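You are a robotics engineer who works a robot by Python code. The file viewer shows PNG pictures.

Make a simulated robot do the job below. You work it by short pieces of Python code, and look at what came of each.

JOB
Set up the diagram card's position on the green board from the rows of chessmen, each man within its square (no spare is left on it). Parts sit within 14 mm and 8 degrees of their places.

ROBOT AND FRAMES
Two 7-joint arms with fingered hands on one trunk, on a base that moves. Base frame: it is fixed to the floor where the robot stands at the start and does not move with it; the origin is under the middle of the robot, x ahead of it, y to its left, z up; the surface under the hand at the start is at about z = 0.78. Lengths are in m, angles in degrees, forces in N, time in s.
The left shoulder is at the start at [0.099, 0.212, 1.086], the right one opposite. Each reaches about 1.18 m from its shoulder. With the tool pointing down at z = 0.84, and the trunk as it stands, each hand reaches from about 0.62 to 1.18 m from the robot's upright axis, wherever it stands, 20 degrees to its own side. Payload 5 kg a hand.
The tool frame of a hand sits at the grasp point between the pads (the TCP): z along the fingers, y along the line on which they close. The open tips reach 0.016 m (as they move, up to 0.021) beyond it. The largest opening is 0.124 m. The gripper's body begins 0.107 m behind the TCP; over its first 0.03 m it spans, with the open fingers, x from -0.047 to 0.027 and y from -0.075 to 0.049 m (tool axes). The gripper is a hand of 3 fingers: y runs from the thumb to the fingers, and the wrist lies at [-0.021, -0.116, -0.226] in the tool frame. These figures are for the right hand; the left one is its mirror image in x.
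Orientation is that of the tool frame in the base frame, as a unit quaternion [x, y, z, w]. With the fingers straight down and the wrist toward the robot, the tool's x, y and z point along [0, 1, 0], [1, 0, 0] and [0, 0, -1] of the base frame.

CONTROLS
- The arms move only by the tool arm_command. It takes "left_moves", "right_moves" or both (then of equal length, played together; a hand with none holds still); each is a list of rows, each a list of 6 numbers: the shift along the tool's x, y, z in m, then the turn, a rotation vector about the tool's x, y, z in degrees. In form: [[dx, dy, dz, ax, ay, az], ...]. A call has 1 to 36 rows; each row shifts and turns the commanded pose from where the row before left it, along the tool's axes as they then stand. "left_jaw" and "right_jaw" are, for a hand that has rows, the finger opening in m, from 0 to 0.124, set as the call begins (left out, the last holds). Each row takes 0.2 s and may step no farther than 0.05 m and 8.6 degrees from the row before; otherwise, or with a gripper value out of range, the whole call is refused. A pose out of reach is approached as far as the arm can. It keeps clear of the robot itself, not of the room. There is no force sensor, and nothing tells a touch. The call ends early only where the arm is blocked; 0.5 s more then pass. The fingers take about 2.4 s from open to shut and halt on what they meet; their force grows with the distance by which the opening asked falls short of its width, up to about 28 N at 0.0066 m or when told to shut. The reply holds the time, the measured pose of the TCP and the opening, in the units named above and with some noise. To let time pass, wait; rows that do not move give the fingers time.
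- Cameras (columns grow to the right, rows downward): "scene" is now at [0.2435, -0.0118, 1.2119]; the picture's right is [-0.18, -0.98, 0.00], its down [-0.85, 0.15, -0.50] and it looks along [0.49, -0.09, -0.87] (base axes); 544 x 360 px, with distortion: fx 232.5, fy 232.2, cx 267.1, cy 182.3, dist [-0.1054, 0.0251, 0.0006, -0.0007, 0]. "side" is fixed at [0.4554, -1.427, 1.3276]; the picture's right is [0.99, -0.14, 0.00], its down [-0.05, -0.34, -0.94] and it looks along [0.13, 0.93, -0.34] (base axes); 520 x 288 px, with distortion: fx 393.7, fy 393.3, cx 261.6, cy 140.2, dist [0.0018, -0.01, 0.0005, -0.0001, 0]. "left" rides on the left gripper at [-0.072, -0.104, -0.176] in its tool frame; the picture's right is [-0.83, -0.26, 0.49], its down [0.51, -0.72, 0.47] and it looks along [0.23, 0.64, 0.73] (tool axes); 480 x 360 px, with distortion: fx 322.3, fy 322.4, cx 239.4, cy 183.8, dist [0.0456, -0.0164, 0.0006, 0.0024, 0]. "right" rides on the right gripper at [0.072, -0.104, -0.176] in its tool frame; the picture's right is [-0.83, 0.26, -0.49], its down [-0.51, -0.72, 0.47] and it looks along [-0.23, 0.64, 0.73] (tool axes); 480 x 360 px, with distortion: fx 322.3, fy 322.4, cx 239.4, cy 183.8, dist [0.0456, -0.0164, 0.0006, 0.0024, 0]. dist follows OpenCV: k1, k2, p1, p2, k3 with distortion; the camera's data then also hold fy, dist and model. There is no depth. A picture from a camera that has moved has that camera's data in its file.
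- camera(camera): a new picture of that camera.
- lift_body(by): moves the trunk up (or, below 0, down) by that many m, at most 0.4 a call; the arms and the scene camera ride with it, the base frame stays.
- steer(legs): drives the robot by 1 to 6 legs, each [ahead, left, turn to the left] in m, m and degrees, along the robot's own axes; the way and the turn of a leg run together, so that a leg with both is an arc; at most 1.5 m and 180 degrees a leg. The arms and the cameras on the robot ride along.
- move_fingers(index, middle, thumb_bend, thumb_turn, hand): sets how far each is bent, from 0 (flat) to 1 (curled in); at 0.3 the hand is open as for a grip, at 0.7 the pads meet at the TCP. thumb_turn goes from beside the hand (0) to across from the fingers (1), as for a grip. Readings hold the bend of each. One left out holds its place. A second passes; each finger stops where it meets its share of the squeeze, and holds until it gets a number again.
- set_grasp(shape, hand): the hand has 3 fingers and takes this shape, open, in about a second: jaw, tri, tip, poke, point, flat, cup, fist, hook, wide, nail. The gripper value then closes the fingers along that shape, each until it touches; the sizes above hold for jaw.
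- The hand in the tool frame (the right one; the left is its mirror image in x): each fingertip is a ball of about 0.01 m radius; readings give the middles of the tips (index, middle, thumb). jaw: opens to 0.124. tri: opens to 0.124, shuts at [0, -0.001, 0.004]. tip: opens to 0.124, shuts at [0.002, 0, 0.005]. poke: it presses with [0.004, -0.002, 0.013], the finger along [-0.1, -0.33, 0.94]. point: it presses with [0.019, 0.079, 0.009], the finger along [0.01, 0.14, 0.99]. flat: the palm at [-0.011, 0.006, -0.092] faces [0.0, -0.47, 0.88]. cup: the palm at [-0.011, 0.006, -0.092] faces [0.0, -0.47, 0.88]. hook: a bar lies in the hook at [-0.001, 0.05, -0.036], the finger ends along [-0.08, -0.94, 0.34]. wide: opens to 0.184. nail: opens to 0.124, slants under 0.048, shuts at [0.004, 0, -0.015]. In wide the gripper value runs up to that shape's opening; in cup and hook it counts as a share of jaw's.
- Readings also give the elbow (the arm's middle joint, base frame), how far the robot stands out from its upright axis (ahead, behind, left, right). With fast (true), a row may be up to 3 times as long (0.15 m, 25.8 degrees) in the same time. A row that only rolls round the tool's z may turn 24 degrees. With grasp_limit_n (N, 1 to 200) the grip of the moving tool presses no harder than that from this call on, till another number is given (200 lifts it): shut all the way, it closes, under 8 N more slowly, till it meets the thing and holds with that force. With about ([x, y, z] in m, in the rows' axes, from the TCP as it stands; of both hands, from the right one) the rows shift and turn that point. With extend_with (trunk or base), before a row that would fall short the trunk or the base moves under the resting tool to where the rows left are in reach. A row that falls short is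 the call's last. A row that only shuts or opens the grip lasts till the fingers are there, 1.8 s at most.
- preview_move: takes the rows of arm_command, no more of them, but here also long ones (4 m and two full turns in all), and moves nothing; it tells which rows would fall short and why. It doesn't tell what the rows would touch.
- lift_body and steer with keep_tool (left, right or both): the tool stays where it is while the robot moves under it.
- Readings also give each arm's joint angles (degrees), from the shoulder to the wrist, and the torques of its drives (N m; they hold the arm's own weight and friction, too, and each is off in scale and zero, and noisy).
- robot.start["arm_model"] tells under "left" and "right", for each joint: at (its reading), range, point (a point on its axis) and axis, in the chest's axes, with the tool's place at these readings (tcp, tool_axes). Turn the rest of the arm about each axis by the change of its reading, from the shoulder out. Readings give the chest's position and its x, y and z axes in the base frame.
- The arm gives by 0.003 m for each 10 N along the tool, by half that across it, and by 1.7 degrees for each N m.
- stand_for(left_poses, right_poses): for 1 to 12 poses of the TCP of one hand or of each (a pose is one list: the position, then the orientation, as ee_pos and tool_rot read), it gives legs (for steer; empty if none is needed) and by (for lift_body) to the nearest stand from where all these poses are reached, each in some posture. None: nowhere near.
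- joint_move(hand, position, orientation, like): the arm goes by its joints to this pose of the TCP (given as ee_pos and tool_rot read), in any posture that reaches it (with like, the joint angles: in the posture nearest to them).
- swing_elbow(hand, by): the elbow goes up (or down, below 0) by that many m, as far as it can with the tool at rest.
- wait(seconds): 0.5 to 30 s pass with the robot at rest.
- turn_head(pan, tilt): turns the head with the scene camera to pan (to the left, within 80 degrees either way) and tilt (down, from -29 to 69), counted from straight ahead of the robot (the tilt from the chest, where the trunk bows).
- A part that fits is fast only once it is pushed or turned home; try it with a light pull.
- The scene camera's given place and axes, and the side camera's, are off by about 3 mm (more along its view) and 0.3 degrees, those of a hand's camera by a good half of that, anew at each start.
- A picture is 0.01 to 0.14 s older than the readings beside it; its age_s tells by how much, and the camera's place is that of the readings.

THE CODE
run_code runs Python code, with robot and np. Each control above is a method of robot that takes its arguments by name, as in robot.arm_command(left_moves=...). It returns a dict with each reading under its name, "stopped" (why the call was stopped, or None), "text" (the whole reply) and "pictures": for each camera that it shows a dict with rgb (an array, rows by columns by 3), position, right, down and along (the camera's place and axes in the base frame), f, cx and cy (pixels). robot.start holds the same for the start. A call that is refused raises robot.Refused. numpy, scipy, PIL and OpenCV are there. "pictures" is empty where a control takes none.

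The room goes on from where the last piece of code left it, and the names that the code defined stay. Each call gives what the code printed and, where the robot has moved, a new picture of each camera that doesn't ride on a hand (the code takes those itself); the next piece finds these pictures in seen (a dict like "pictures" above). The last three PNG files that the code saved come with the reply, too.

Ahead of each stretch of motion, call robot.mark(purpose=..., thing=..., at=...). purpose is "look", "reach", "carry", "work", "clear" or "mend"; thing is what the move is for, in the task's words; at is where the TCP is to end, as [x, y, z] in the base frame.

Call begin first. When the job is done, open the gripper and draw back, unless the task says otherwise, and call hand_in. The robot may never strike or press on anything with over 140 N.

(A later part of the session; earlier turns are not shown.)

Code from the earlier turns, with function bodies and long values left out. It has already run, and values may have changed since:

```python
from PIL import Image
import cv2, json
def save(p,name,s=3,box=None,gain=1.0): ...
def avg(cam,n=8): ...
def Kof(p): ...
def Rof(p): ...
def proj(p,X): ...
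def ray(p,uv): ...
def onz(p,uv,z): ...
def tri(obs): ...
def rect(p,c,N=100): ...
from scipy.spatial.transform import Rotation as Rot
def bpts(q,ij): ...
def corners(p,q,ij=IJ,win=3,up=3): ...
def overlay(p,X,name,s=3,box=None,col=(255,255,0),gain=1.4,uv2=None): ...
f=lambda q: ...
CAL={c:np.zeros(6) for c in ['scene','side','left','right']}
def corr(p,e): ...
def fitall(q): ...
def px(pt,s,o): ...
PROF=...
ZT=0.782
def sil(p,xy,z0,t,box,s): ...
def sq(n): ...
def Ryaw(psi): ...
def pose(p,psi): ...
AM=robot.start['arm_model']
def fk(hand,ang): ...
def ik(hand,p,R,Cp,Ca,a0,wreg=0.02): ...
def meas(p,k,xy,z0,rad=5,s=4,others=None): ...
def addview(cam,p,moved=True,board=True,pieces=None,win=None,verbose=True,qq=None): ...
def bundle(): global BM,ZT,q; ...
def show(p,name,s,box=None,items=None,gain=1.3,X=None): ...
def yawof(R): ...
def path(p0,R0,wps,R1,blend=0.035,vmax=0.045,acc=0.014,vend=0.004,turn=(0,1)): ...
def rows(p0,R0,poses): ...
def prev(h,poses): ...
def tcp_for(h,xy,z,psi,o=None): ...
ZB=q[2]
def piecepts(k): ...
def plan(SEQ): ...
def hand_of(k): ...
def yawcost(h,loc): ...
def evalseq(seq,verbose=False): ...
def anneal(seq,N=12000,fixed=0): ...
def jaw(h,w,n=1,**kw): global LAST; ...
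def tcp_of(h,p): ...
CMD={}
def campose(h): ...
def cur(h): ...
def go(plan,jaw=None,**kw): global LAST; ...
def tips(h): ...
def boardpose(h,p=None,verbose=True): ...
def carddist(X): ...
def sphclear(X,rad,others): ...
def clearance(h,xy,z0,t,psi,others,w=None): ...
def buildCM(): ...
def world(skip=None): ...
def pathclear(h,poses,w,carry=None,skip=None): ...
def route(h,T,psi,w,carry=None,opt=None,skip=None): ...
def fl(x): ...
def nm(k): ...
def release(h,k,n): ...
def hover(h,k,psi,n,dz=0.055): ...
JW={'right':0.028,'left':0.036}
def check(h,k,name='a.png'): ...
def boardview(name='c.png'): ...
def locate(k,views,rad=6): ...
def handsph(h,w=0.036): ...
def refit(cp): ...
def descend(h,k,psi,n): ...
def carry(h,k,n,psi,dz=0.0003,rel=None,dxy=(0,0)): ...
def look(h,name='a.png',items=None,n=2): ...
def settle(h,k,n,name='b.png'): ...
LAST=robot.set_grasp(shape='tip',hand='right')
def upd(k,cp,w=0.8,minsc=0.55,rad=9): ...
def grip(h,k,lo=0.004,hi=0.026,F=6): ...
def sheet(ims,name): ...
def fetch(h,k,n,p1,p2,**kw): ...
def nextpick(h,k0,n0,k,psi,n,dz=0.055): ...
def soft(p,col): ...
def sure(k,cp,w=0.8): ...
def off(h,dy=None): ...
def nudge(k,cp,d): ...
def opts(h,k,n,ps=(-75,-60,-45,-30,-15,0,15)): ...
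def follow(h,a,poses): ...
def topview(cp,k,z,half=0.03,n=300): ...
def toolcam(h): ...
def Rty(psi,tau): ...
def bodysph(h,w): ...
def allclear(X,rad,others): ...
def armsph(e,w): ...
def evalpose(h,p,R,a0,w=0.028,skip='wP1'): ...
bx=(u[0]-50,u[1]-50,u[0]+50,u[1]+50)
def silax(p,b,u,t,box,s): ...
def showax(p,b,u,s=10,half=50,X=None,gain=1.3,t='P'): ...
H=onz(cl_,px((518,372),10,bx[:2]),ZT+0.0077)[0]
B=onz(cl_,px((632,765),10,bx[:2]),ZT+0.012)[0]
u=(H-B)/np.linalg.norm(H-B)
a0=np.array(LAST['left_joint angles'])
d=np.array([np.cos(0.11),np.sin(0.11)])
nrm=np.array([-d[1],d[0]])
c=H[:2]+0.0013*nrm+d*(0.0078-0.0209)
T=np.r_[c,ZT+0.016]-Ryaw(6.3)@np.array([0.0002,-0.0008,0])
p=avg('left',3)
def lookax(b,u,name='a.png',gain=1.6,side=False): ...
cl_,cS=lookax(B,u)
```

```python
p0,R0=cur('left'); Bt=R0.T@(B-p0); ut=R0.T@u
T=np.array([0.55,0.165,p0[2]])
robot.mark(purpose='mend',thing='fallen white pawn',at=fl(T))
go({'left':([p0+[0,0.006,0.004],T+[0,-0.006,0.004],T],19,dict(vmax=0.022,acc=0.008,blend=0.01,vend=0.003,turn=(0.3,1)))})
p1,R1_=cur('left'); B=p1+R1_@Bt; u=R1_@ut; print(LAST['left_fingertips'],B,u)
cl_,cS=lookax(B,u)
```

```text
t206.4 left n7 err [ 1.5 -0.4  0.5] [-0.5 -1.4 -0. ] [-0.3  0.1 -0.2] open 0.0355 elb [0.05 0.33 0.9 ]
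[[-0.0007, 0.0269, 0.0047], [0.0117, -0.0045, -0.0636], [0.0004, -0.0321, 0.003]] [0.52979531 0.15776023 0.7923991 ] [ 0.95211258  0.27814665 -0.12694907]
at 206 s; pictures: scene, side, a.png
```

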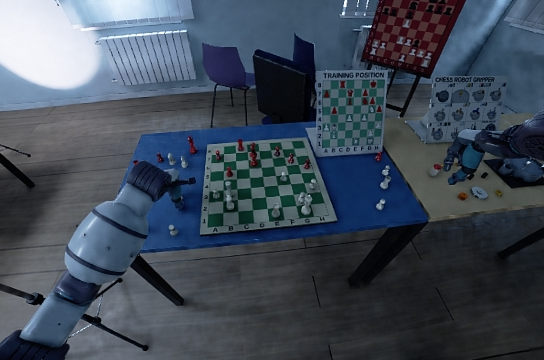

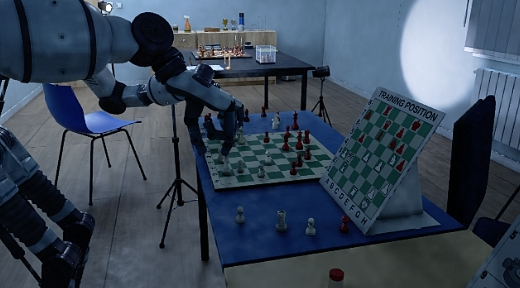

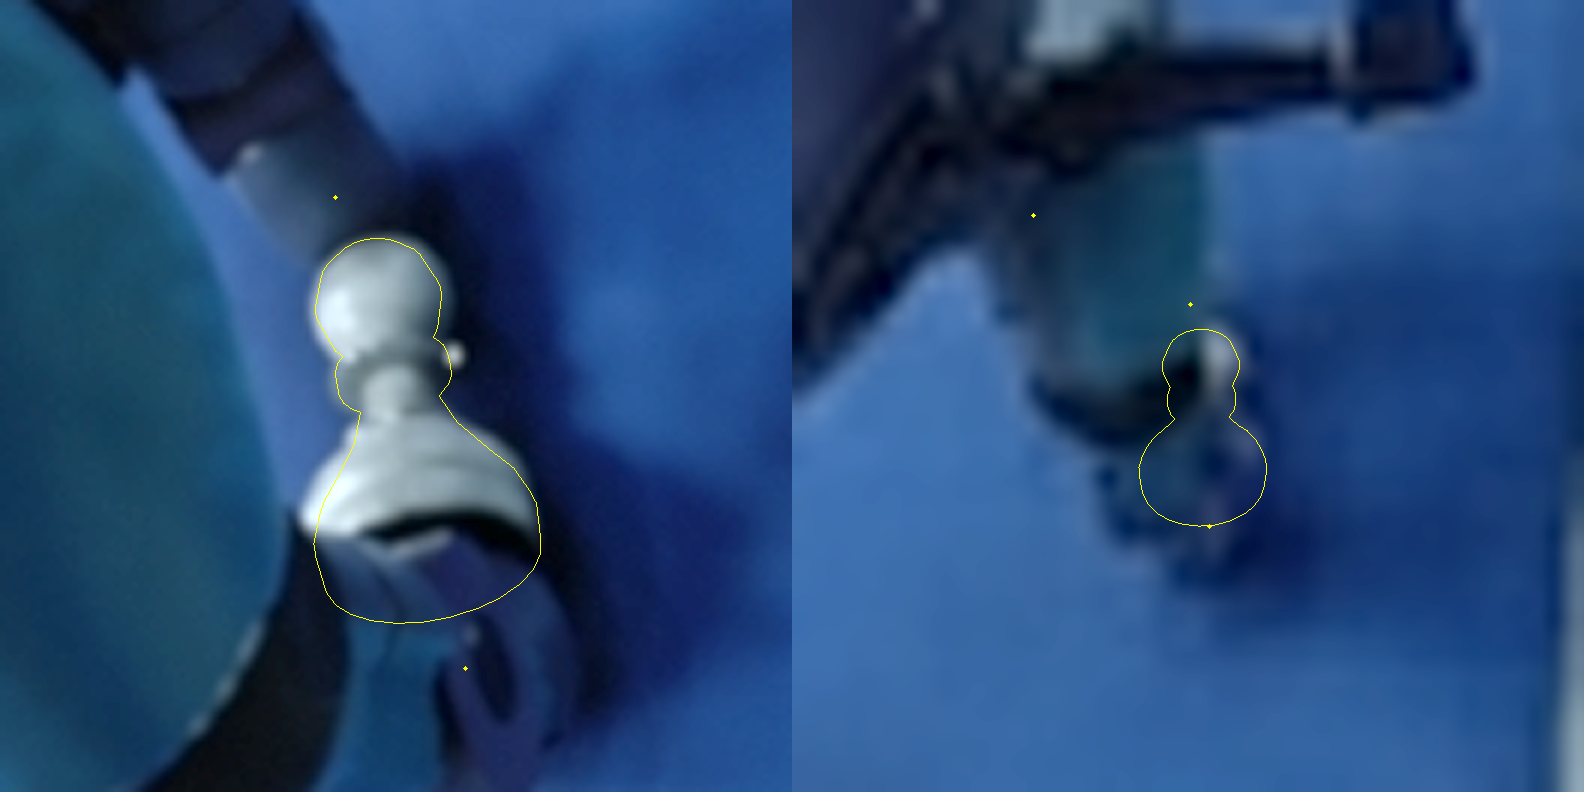

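```python
jaw('left',0.056); JW['left']=0.056
cl_,cS=lookax(B,u)
def fullpath(h,poses,w,a0,carry=None):
    S=bodysph(h,w); o=follow(h,a0,poses); lo,hi=np.array(AM[h]['range']).T; res=[]
    if carry is not None: S=np.r_[S,carry]
    for (p,R),(a,e,wr) in zip(poses,o):
        X=p+S[:,:3]@R.T; A=armsph(e,wr); c1=allclear(X,S[:,3],world()); c2=allclear(A[:,:3],A[:,3],world())
        res.append(f'{p.round(3)} m{np.minimum(a-lo,hi-a).min():.0f} hand {c1[0]*1000:.0f} {c1[1]} arm {c2[0]*1000:.0f} {c2[1]} low {(X[:,2]-S[:,3]).min():.3f} elb {e.round(2)}')
    return res,o
SL=np.degrees(np.arcsin(-u[2])); head=np.degrees(np.arctan2(u[1],u[0])); print(SL,head)
Rg=Rty(head-90,-47); G=B+0.0185*u; G[2]=ZT+0.0105
Tg=G-Rg@np.array([-0.0005,-0.0005,0.004]); Th=Tg+[0,0,0.04]
p0,R0=cur('left'); wps=[p0+[0,0,0.065],Th+[0,0,0.025],Th]; opt=dict(blend=0.02,turn=(0.25,0.95),vend=0.008)
ps=path(p0,R0,wps,Rg,**opt); print(len(ps))
res,o=fullpath('left',ps+[(Tg,Rg)],0.04,LAST['left_joint angles']); print('\n'.join(res[::2]+res[-1:])); print(o[-1][0].round(0))
print(robot.preview_move(left_moves=rows(p0,R0,ps+[(Tg,Rg)]))['text'])
```

```text
t208.2 left jaw 0.0591 [[-0.0004, 0.0402, 0.005], [0.0127, -0.0049, -0.057], [0.0003, -0.0388, 0.0043]] [0.5511, 0.1658, 0.7971] 
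7.2933263153125445 16.285000289494775
21
[0.55  0.165 0.798] m32 hand 62 wP3 arm 106 wP3 low 0.783 elb [0.05 0.33 0.9 ]
[0.55  0.165 0.805] m31 hand 63 wP3 arm 111 wP3 low 0.790 elb [0.05 0.33 0.91]
[0.55  0.165 0.815] m30 hand 65 wP3 arm 118 wP3 low 0.800 elb [0.06 0.34 0.91]
[0.55  0.165 0.825] m33 hand 68 wP3 arm 123 rN2 low 0.808 elb [0.06 0.35 0.92]
[0.55  0.165 0.835] m36 hand 75 wP3 arm 123 rN2 low 0.817 elb [0.07 0.37 0.94]
[0.55  0.165 0.845] m35 hand 83 wP3 arm 123 rN2 low 0.826 elb [0.09 0.38 0.96]
[0.55  0.164 0.855] m28 hand 91 wP3 arm 119 rN2 low 0.837 elb [0.12 0.37 0.97]
[0.551 0.163 0.854] m19 hand 82 wP2 arm 97 wB2 low 0.837 elb [0.17 0.35 0.98]
[0.551 0.163 0.844] m9 hand 74 wP2 arm 76 wB2 low 0.830 elb [0.21 0.32 1.  ]
[0.551 0.163 0.836] m1 hand 70 wP2 arm 59 rB1 low 0.823 elb [0.25 0.29 1.01]
[0.551 0.163 0.833] m1 hand 69 wP2 arm 57 rB1 low 0.819 elb [0.25 0.29 1.01]
[0.551 0.163 0.793] m3 hand 34 rB1 arm 25 rB1 low 0.779 elb [0.26 0.28 1.01]
[  69.   27.  -27.   42.   88. -112.  -53.]
every row is in reach
left fingertips at the last pose, as now bent (base frame): [[0.56, 0.124, 0.79], [0.599, 0.183, 0.823], [0.538, 0.2, 0.791]]
at 208 s; pictures: scene, side, a.png
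```

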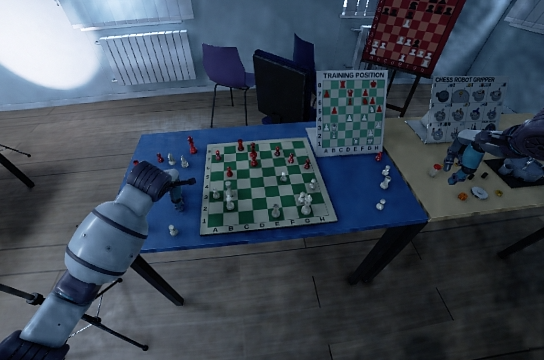

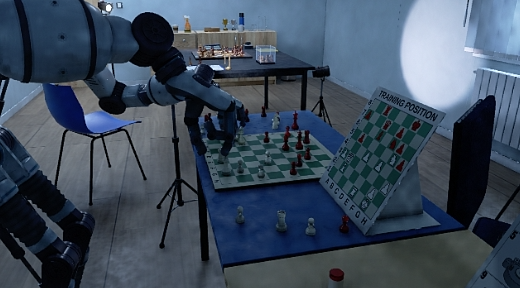

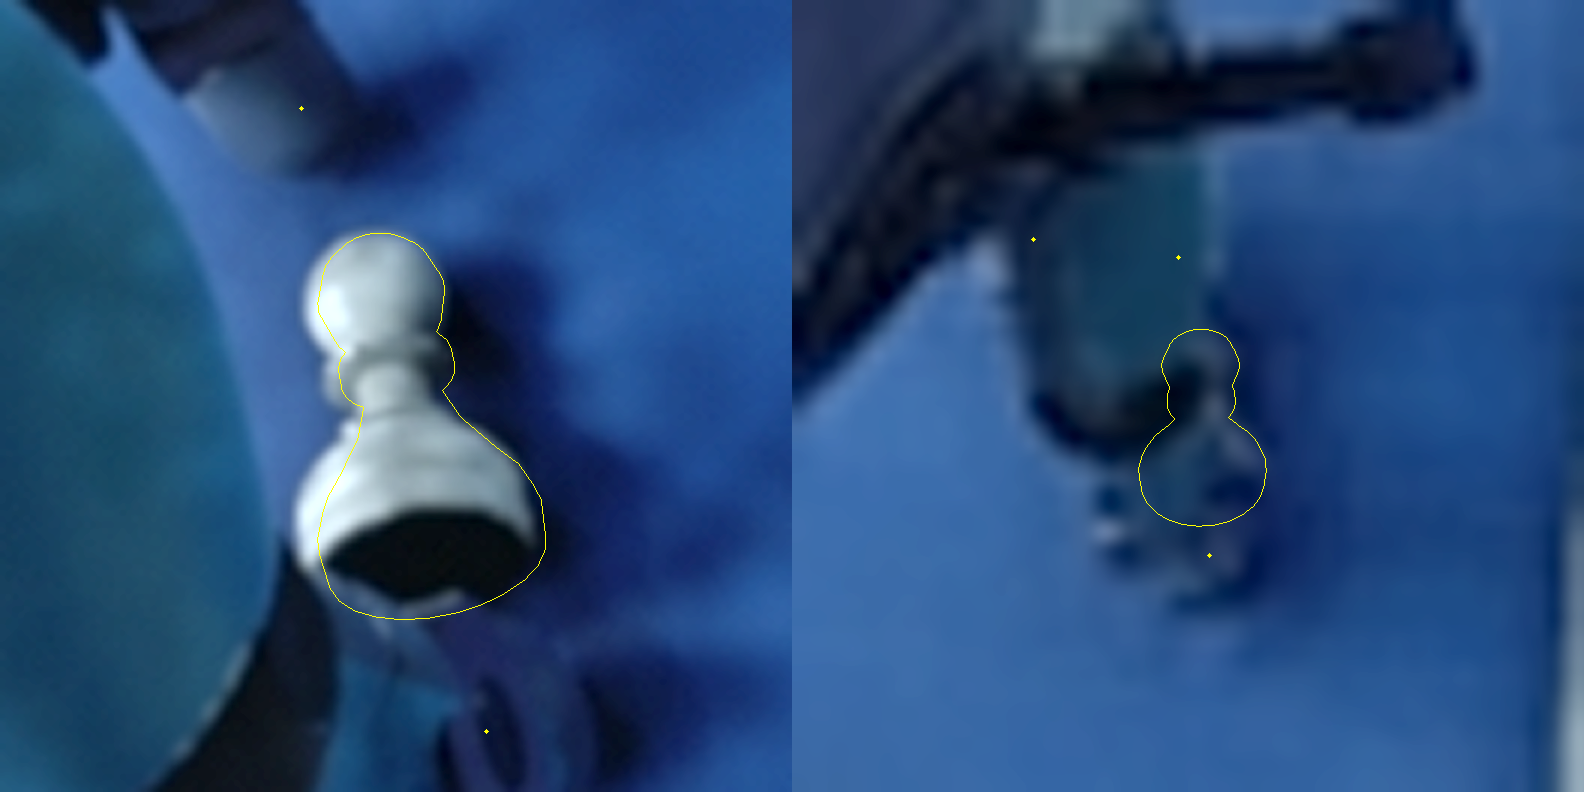

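```python
robot.mark(purpose='mend',thing='fallen white pawn',at=fl(Tg))
go({'left':(wps,Rg,opt)}); print(LAST['left_joint angles'])
res,o=fullpath('left',[cur('left'),(Tg,Rg)],0.032,LAST['left_joint angles']); print('\n'.join(res))
cl_,cS=lookax(B,u); save(cl_,'b.png',2,gain=1.3)
```

```text
t212.8 left n21 err [0.2 1.1 0.2] [-0.2  2.1 -0.5] [-0.1 -0.1 -0.2] open 0.0556 elb [0.25 0.31 1.03]
[71.2, 32.2, -35.7, 48.7, 99.2, -109.7, -48.5]
[0.551 0.164 0.833] m5 hand 69 rB1 arm 61 rB1 low 0.819 elb [0.25 0.31 1.03]
[0.551 0.163 0.793] m7 hand 34 rB1 arm 27 rB1 low 0.779 elb [0.26 0.29 1.02]
at 213 s; pictures: scene, side, a.png, b.png
```

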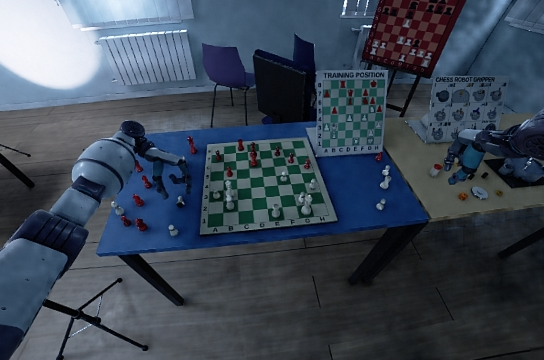

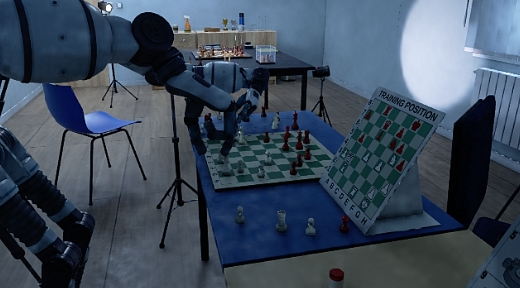

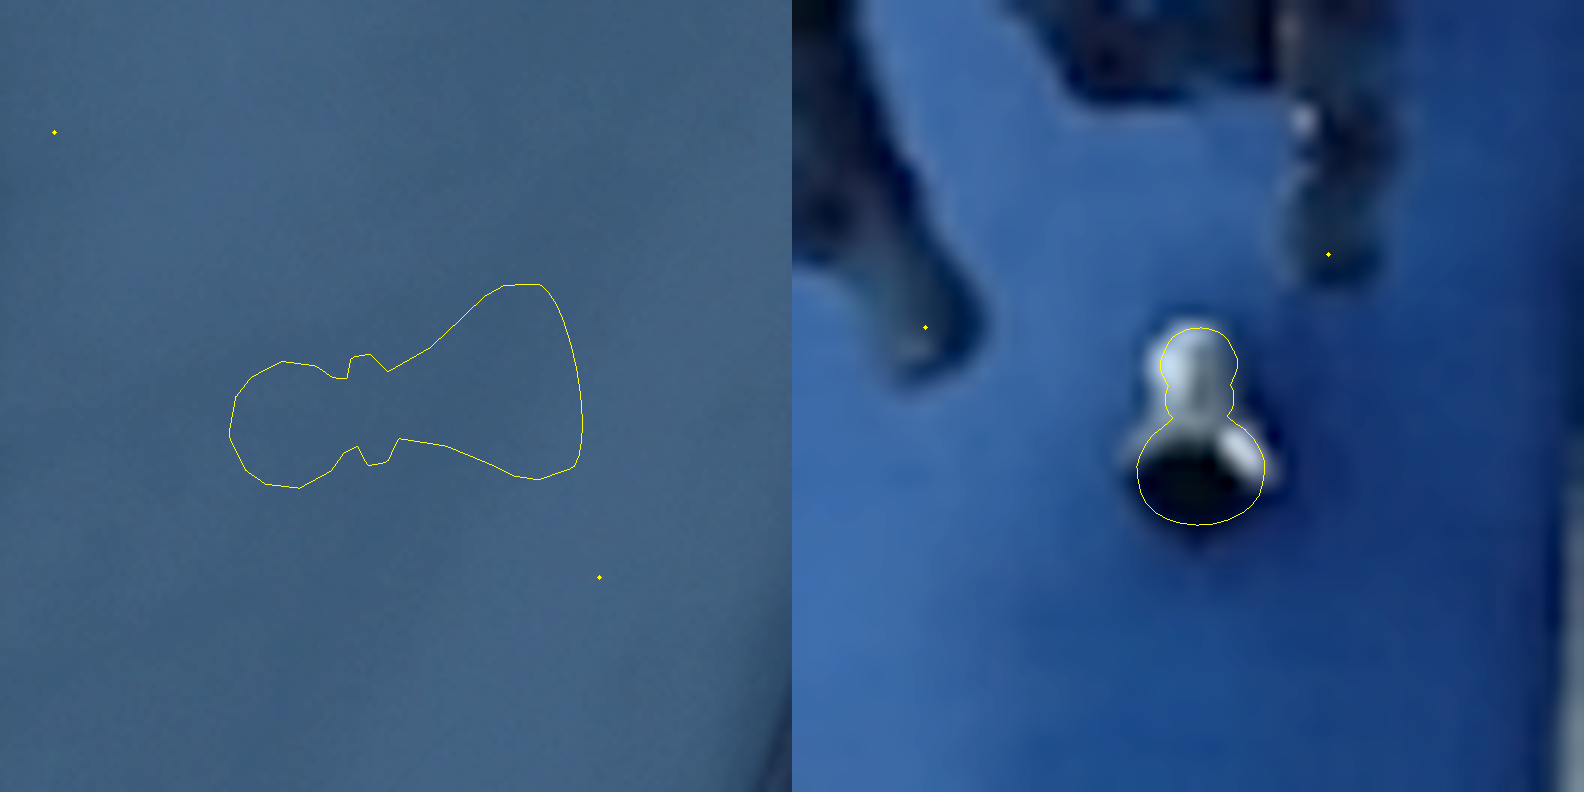

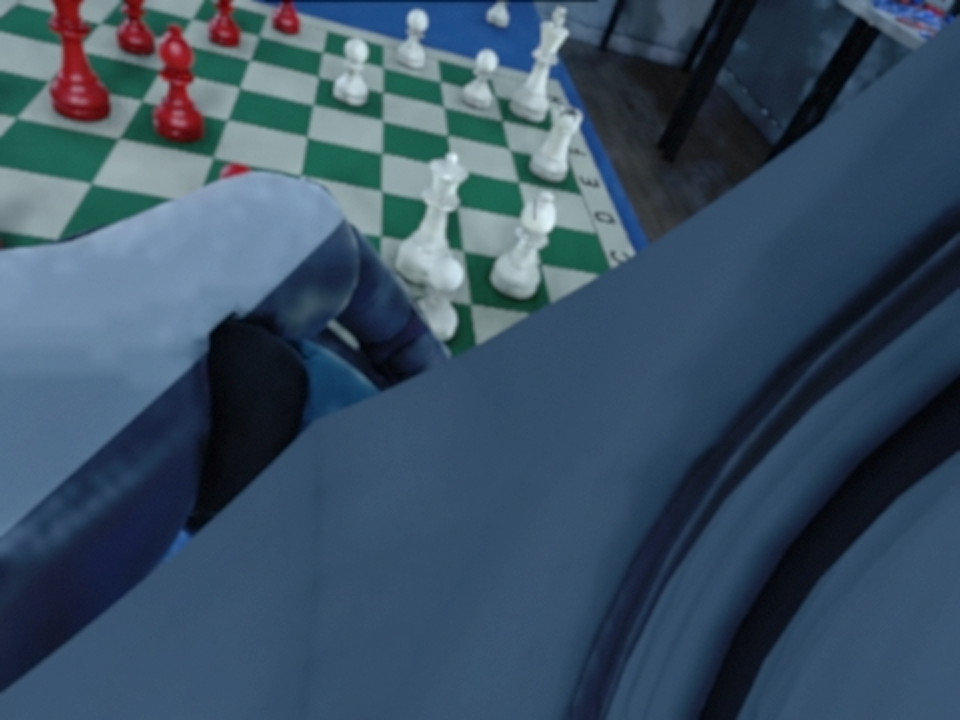

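```python
B=B+np.array([-0.0002,0.0008,0])
G=B+0.0187*u; G[2]=ZT+0.0100
Tg=G-Rg@np.array([-0.0008,0.0,0.004])
robot.mark(purpose='mend',thing='fallen white pawn',at=fl(Tg))
go({'left':([Tg+[0,0,0.02],Tg],Rg,dict(vmax=0.012,acc=0.008,blend=0.005,vend=0.003))},jaw={'left':0.032}); JW['left']=0.032
print(LAST['left_joint angles'],LAST['left_fingertips']); print(tips('left'),G)
cl_,cS=lookax(B,u); s=corr(avg('side',6),CAL['side']); show(s,'b.png',10,(195,60,310,150),gain=1.8,X=tips('left'))
```

```text
t214.3 left n5 err [2.6 0.5 1.2] [-0.1  0.   3.1] [ 0.1 -0.2 -0.2] open 0.031 elb [0.26 0.29 1.03]
[71.6, 30.0, -36.7, 42.4, 96.8, -108.7, -53.6] [[-0.0019, 0.0254, 0.0044], [0.0135, -0.0035, -0.0575], [-0.0026, -0.0257, 0.0035]]
[[0.55333659 0.13909571 0.79389602]
 [0.59882256 0.18224923 0.82508544]
 [0.53933584 0.1882385  0.7951103 ]] [0.54739982 0.16376157 0.79031946]
at 214 s; pictures: scene, side, a.png, b.png
```

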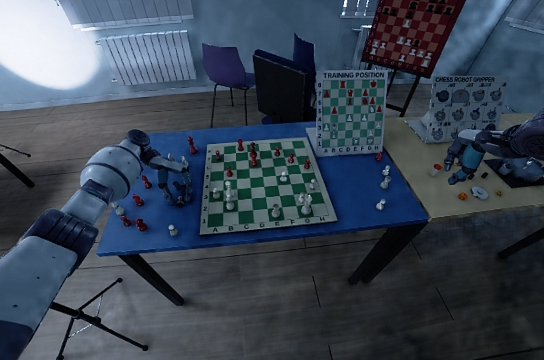

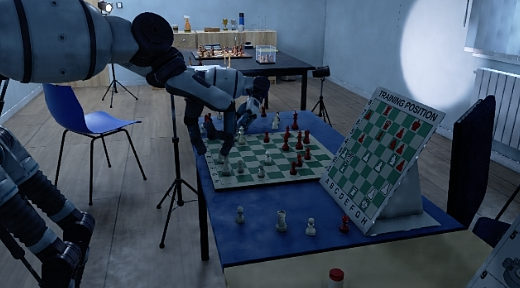

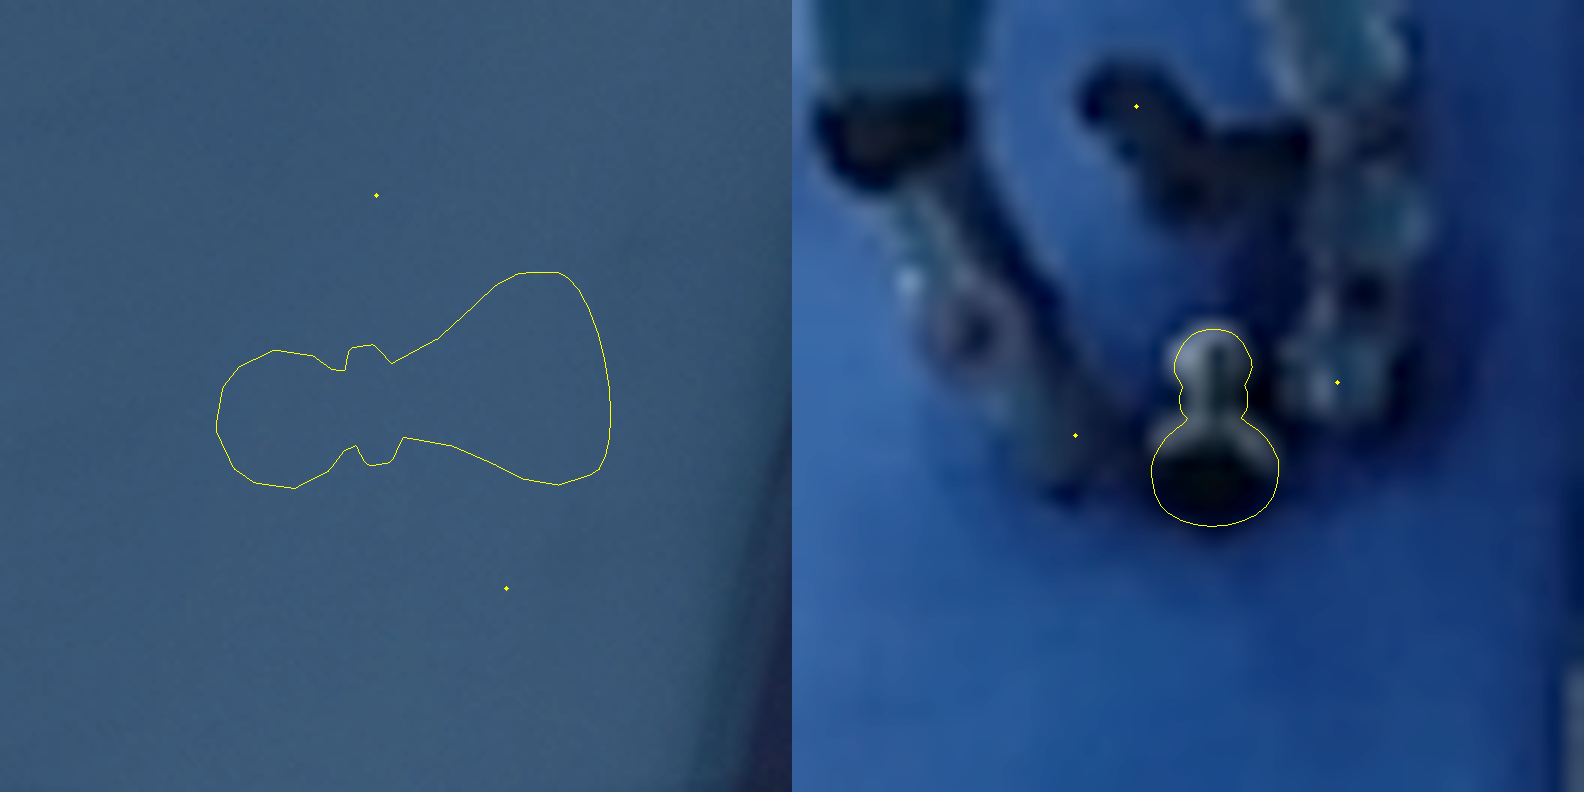

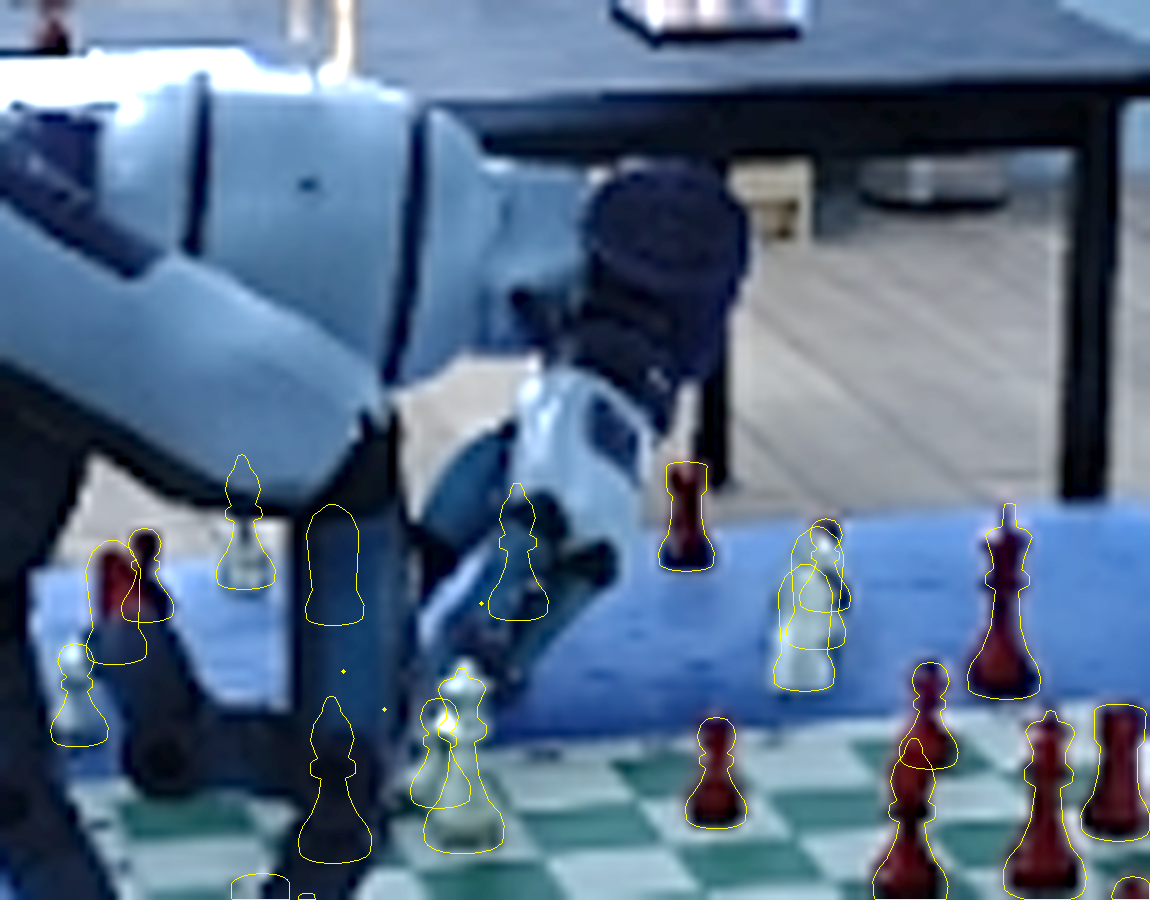

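```python
jaw('left',0.0,grasp_limit_n=4); print(tips('left'))
def lookscene(b,u,name='a.png'):
    cS=corr(avg('scene',8),CAL['scene']); cl_=corr(avg('left',3),CAL['left']); cD=corr(avg('side',6),CAL['side'])
    ims=[showax(cl_,b,u,4,70,X=tips('left'),gain=1.6),showax(cS,b,u,14,20,X=tips('left'),gain=1.6),showax(cD,b,u,14,20,X=tips('left'),gain=1.9)]
    Image.fromarray(np.hstack(ims)).save(name); return cl_,cS,cD
_v=lookscene(B,u)
```

```text
t215.1 left jaw 0.0178 [[-0.0017, 0.0181, 0.0054], [0.0135, -0.0035, -0.0575], [-0.0031, -0.0194, 0.004]] [0.5515, 0.1644, 0.794] 
[[0.55129459 0.14657078 0.79133905]
 [0.5994148  0.18278307 0.82338784]
 [0.54100069 0.18262487 0.79341475]]
at 215 s; pictures: scene, side, a.png
```

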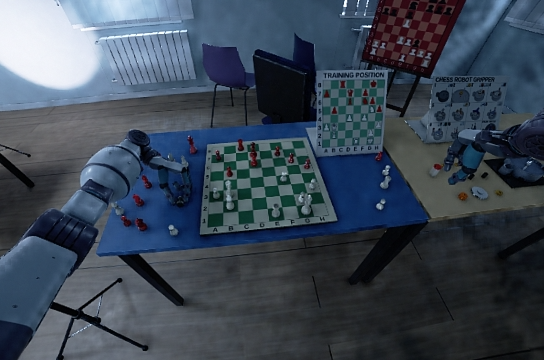

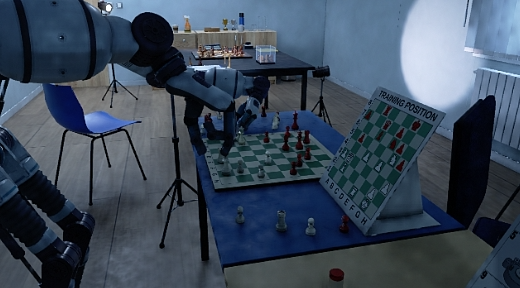

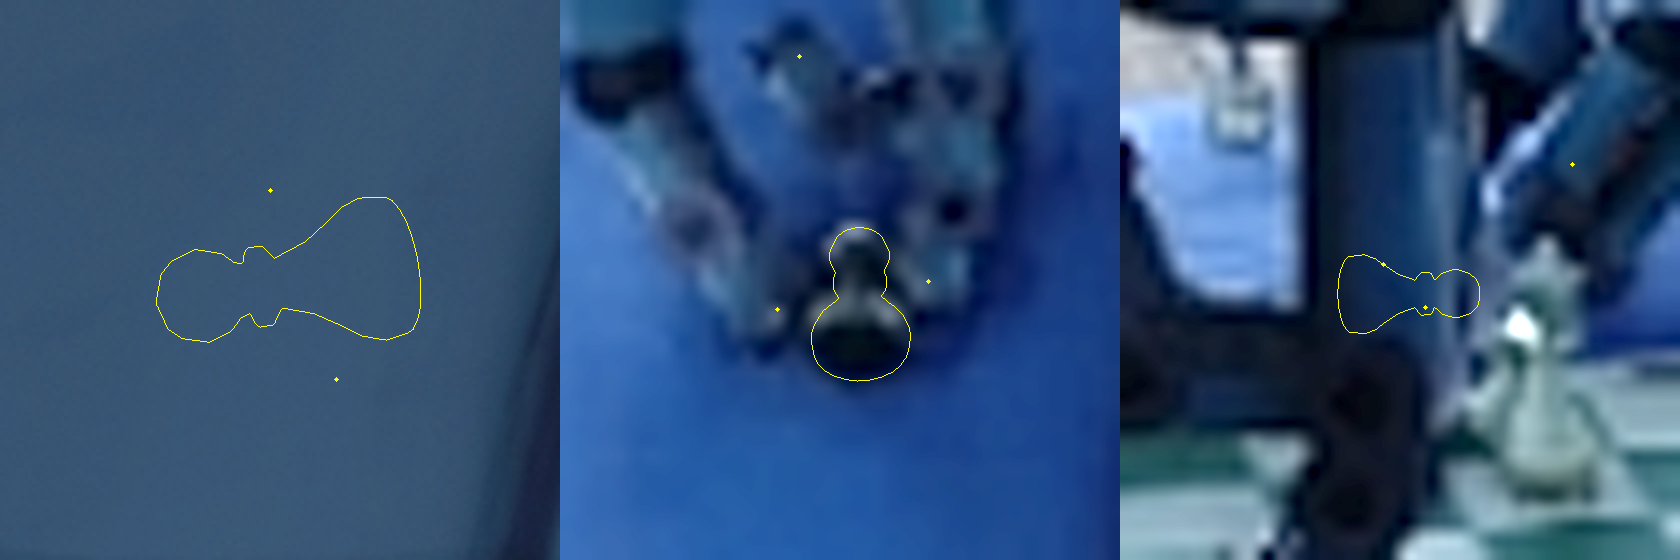

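```python
p0,R0=cur('left'); d=R0.T@np.array([0,0,0.0015])
LAST=robot.arm_command(left_moves=[[*map(float,d),0,0,0],[0.]*6,[0.]*6]); CMD['left']=(p0+[0,0,0.0015],R0)
print(LAST['t'],LAST['left_opening'],LAST['left_fingertips'],LAST['left_ee_pos'],campose('left')[0].round(4),LAST['left_bend']); print(tips('left'))
_v=lookscene(B,u)
```

```text
216.2 0.0043 [[-0.0029, 0.0116, 0.0065], [0.0126, -0.0053, -0.0648], [-0.0017, -0.0167, 0.0039]] [0.5499, 0.1661, 0.796] [0.5507 0.1644 0.7941] [0.67, 0.97, 0.68, 1.0]
[[0.5474694  0.1514124  0.7917135 ]
 [0.60294271 0.18493675 0.82924189]
 [0.5422541  0.17935945 0.79263688]]
at 216 s; pictures: scene, side, a.png
```

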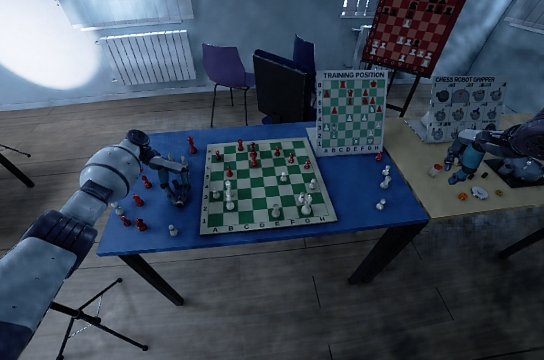

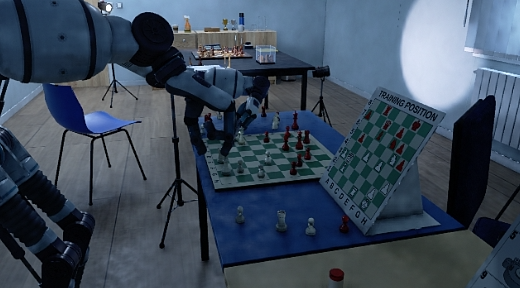

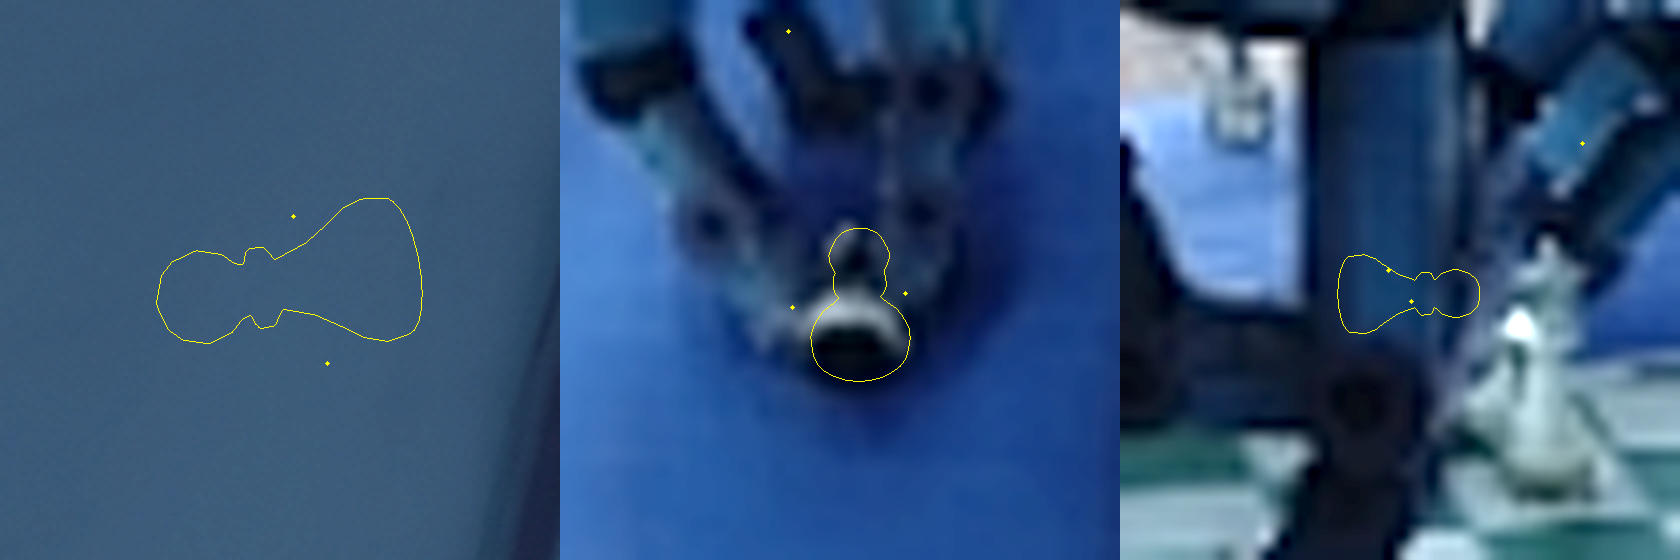

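```python
p0,R0=cur('left'); Bt=R0.T@(B+[-0.0005,0.002,0]-p0); ut=R0.T@u
go({'left':([p0+[0,0,0.025]],R0,dict(vmax=0.009,acc=0.005,vend=0.004))}); print(LAST['left_fingertips'])
p1,R1_=cur('left'); _v=lookscene(p1+R1_@Bt,R1_@ut); print(Bt,ut)
```

```text
t217.8 left n5 err [ 2.  -0.5 -0.4] [-0.4  0.3 -0.1] [-0.  -0.2 -0.1] open 0.0042 elb [0.25 0.3  1.03]
[[-0.0046, 0.0078, 0.005], [0.0126, -0.0038, -0.0652], [-0.0004, -0.0122, 0.0026]]
[-0.01335002 -0.00206746  0.01801584] [ 0.76991088 -0.00087667 -0.63815082]
at 218 s; pictures: scene, side, a.png
```

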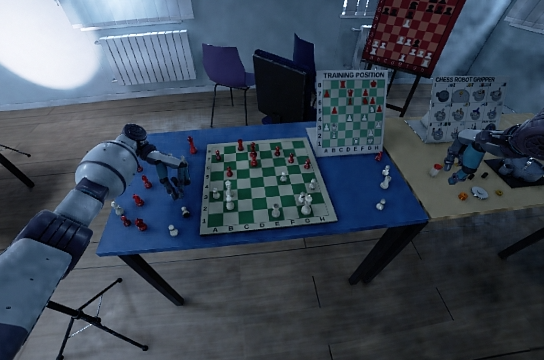

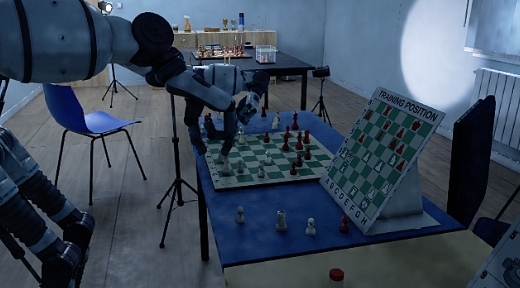

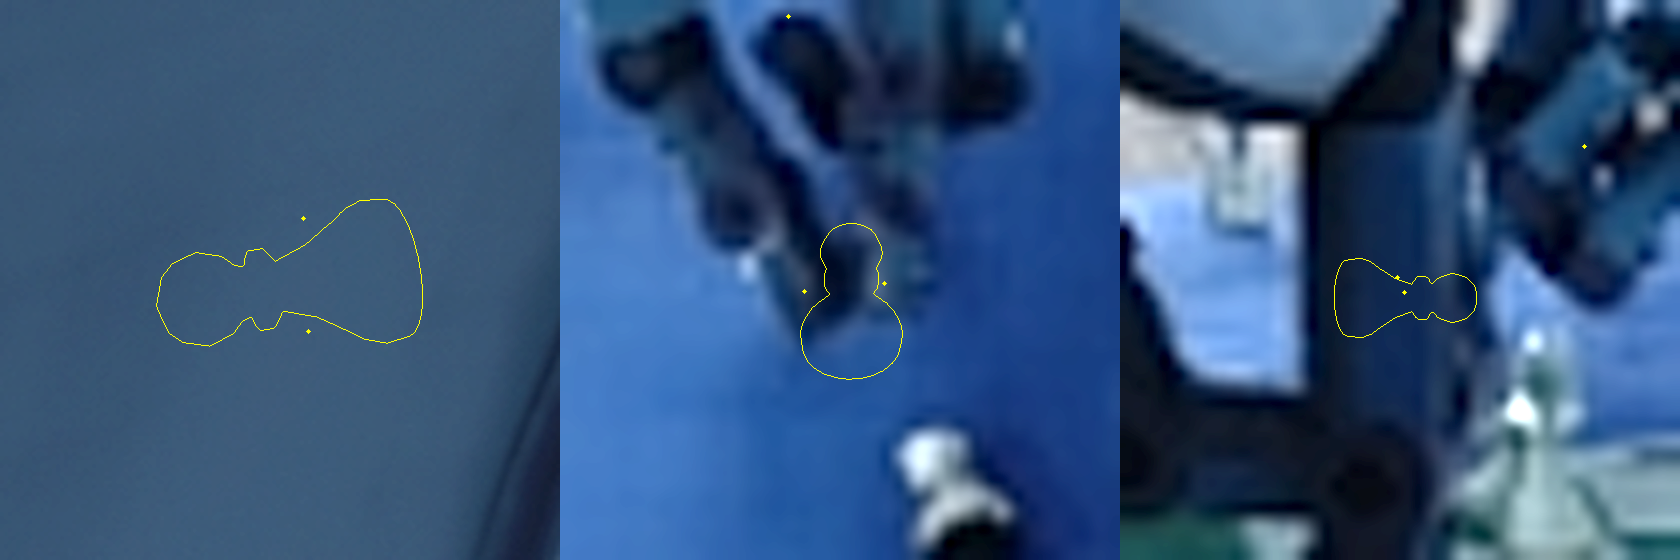

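```python
cS=corr(avg('scene',16),CAL['scene']); bx2=(165,196,205,236); save(cS,'a.png',24,bx2,gain=1.5)
cD=corr(avg('side',8),CAL['side']); show(cD,'b.png',14,(190,100,270,150),gain=1.9)
```

```text
at 218 s; pictures: a.png, b.png
```

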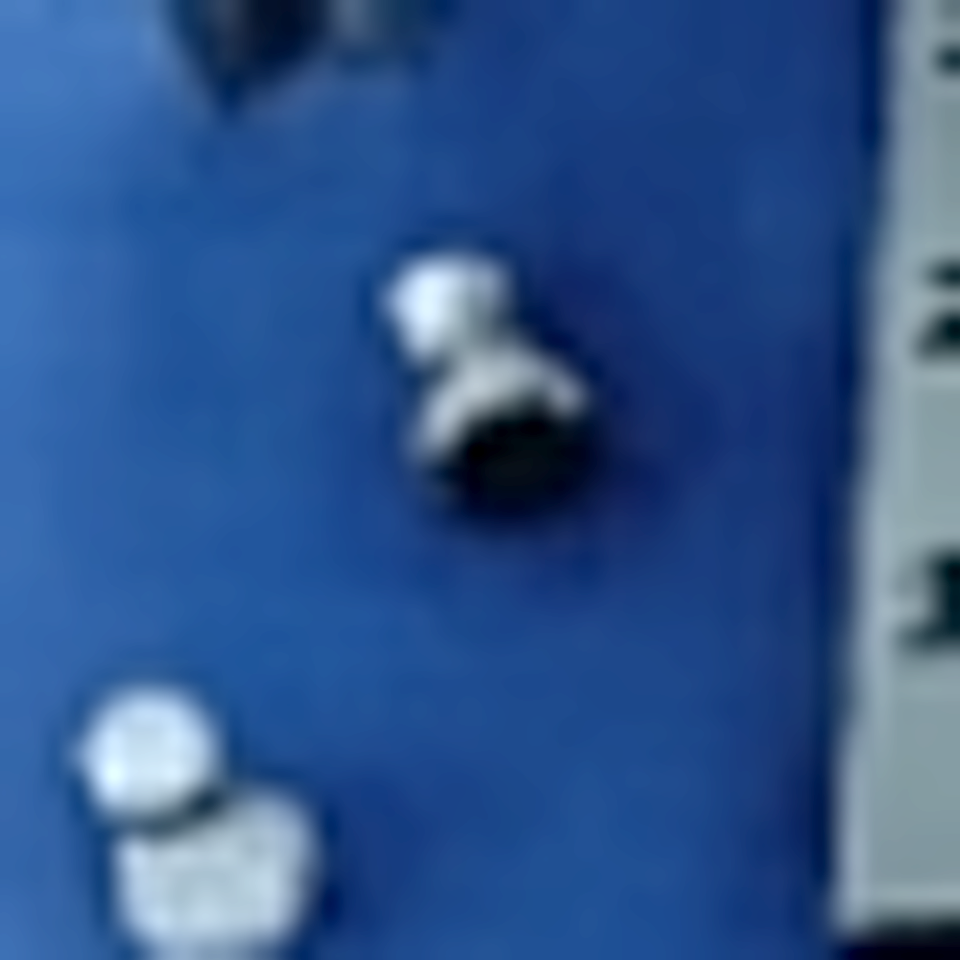

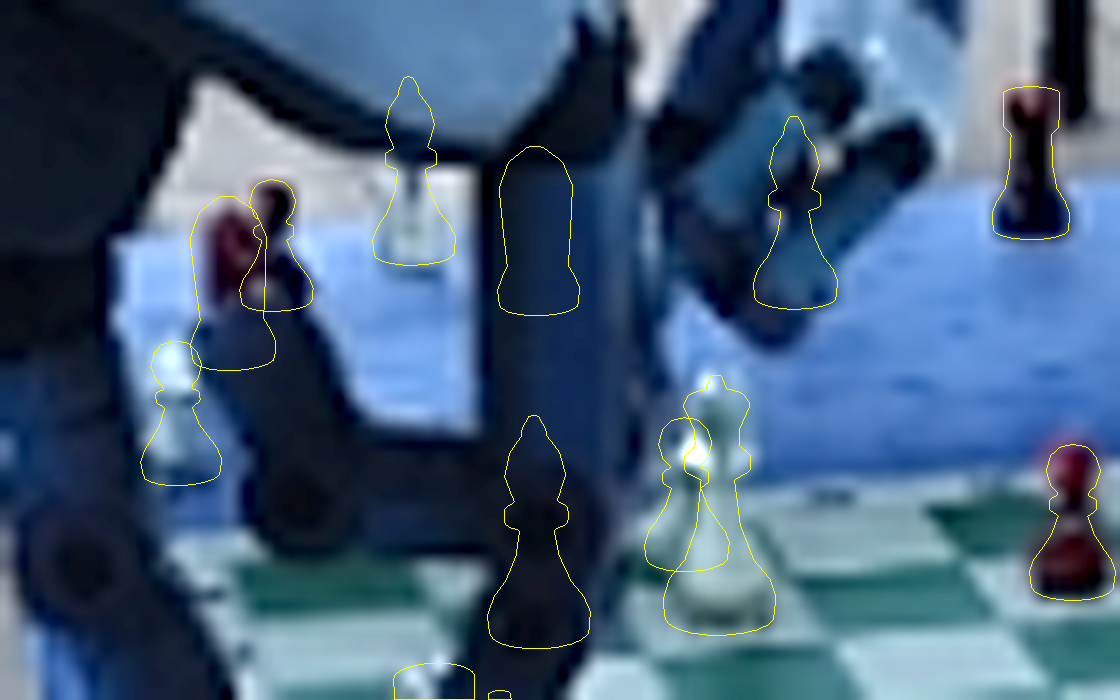

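```python
H=onz(cS,px((447,303),24,bx2[:2]),ZT+0.008)[0]; B=onz(cS,px((515,460),24,bx2[:2]),ZT+0.012)[0]
u=(H-B)/np.linalg.norm(H-B); head=np.degrees(np.arctan2(u[1],u[0])); print(H,B,np.linalg.norm(H-B),head)
a0=np.array(LAST['left_joint angles']); G=B+0.004*u
for tau in [-45,-35,-25,-15]:
    R=Rty(head-90,tau); print(tau,evalpose('left',G-R@[0,0,0.004],R,a0,w=0.04))
for psi in [-75,-60,-45,-30]:
  for tau in [50,60,70]:
    R=Rty(psi,tau); print('end',psi,tau,evalpose('left',np.array([0.58,0.19,ZT+0.016]),R,np.array([32,46,-26,111,16,-47,-22.]),w=0.036))
```

```text
[0.51649501 0.14535173 0.78831946] [0.48676286 0.12768586 0.79231946] 0.03481498712586571 30.71739140509861
-45 e0.00 m33 [ 62.  47. -49.  72. 116. -82. -38.] hand 27 wP3 arm 31 rB1 low 0.790 elb [0.16 0.4  1.03]
-35 e0.00 m39 [ 60.  50. -46.  80. 109. -76. -37.] hand 27 wP3 arm 60 rN1 low 0.791 elb [0.14 0.42 1.04]
-25 e0.00 m46 [ 57.  53. -45.  88. 102. -69. -37.] hand 27 wP3 arm 84 rN1 low 0.793 elb [0.12 0.44 1.05]
-15 e0.00 m48 [ 54.  55. -42.  96.  93. -64. -35.] hand 27 wP3 arm 103 rN2 low 0.794 elb [0.1  0.45 1.04]
end -75 50 e0.00 m37 [ 42.  62. -43. 107.  44. -21. -48.] hand 31 rN2 arm 56 rN2 low 0.788 elb [0.03 0.48 1.06]
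end -75 60 e0.00 m37 [ 34.  59. -37. 107.  24. -15. -39.] hand 29 wP3 arm 40 rN2 low 0.786 elb [-0.    0.47  1.03]
end -75 70 e0.00 m38 [ 27.  54. -31. 106.  -4. -10. -23.] hand 8 wP3 arm 29 rN2 low 0.757 elb [-0.03  0.45  1.  ]
end -60 50 e0.00 m34 [ 34.  53. -32. 110.  18. -35. -26.] hand 36 wP3 arm 71 rN2 low 0.788 elb [0.01 0.44 0.99]
end -60 60 e0.00 m33 [ 28.  49. -29. 111.   1. -31. -22.] hand 27 wP3 arm 54 wP3 low 0.786 elb [-0.02  0.42  0.97]
end -60 70 e0.00 m34 [ 24.  46. -27. 110. -19. -27. -14.] hand 2 wP3 arm 35 wP3 low 0.757 elb [-0.04  0.41  0.94]
end -45 50 e0.00 m32 [ 33.  45. -29. 112.   2. -50. -13.] hand 27 wP3 arm 67 wP3 low 0.788 elb [0.01 0.4  0.95]
end -45 60 e0.00 m32 [ 26.  37. -23. 112. -11. -46. -19.] hand 21 wP3 arm 46 wP3 low 0.786 elb [-0.02  0.35  0.9 ]
end -45 70 e0.00 m34 [ 24.  35. -24. 110. -27. -42. -14.] hand 10 wP3 arm 30 wP3 low 0.757 elb [-0.04  0.34  0.89]
end -30 50 e0.00 m33 [ 30.  30. -21. 111. -10. -62. -14.] hand 44 wP2 arm 71 wP3 low 0.788 elb [0.01 0.3  0.87]
end -30 60 e0.00 m34 [ 29.  29. -23. 110. -24. -60. -12.] hand 29 wP2 arm 56 wP3 low 0.786 elb [-0.    0.29  0.86]
end -30 70 e0.00 m36 [ 27.  26. -23. 108. -38. -56. -12.] hand 17 wP2 arm 45 wP3 low 0.757 elb [-0.02  0.27  0.85]
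at 218 s; pictures: none, as the robot has not moved
```

```python
def Rfoot(u,tau=-35,roll=4):
    head=np.degrees(np.arctan2(u[1],u[0])); R=Rty(head-90,tau)
    for s in (1,-1):
        R2=Rot.from_rotvec(s*np.radians(roll)*u).as_matrix()@R
        if R2[2,1]<0: return R2
Rg=Rfoot(u); G=B+0.004*u; Tg=G-Rg@np.array([-0.0005,-0.0005,0.004]); Th=Tg+[0,0,0.035]
p0,R0=cur('left'); wps=[(p0+Th)/2+[0,0,0.012],Th]; opt=dict(blend=0.03,vend=0.006,vmax=0.025)
ps=path(p0,R0,wps,Rg,**opt); res,o=fullpath('left',ps+[(Tg,Rg)],0.042,LAST['left_joint angles']); print('\n'.join(res)); print(o[-1][0].round(0))
robot.mark(purpose='mend',thing='fallen white pawn',at=fl(Tg))
go({'left':(wps,Rg,opt)},jaw={'left':0.042}); JW['left']=0.042; print(LAST['left_joint angles'],LAST['left_fingertips'])
cl_,cS=lookax(B,u); save(cl_,'b.png',2,gain=1.3)
```

```text
[0.544 0.161 0.824] m8 hand 62 rB1 arm 59 rB1 low 0.811 elb [0.24 0.32 1.02]
[0.527 0.151 0.833] m14 hand 57 wP2 arm 71 rN1 low 0.819 elb [0.2  0.35 1.01]
[0.509 0.14  0.834] m20 hand 52 wP3 arm 79 wB2 low 0.819 elb [0.16 0.37 1.  ]
[0.497 0.133 0.831] m24 hand 38 wP3 arm 86 wB2 low 0.816 elb [0.14 0.38 0.99]
[0.493 0.13  0.83 ] m26 hand 33 wP3 arm 88 rN2 low 0.815 elb [0.13 0.39 0.99]
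[0.493 0.13  0.795] m27 hand 27 wP3 arm 60 rN2 low 0.780 elb [0.13 0.38 0.98]
[ 53.  42. -30.  80.  94. -88. -32.]
t219.7 left n5 err [ 1.3  0.2 -0.6] [-0.5  0.3 -1.3] [0.4 0.  0.3] open 0.0408 elb [0.14 0.39 0.99]
[54.3, 43.7, -29.5, 83.2, 95.9, -88.6, -28.8] [[-0.0011, 0.0301, 0.0051], [0.0132, -0.0042, -0.057], [-0.0001, -0.0315, 0.0036]]
at 220 s; pictures: scene, side, a.png, b.png
```

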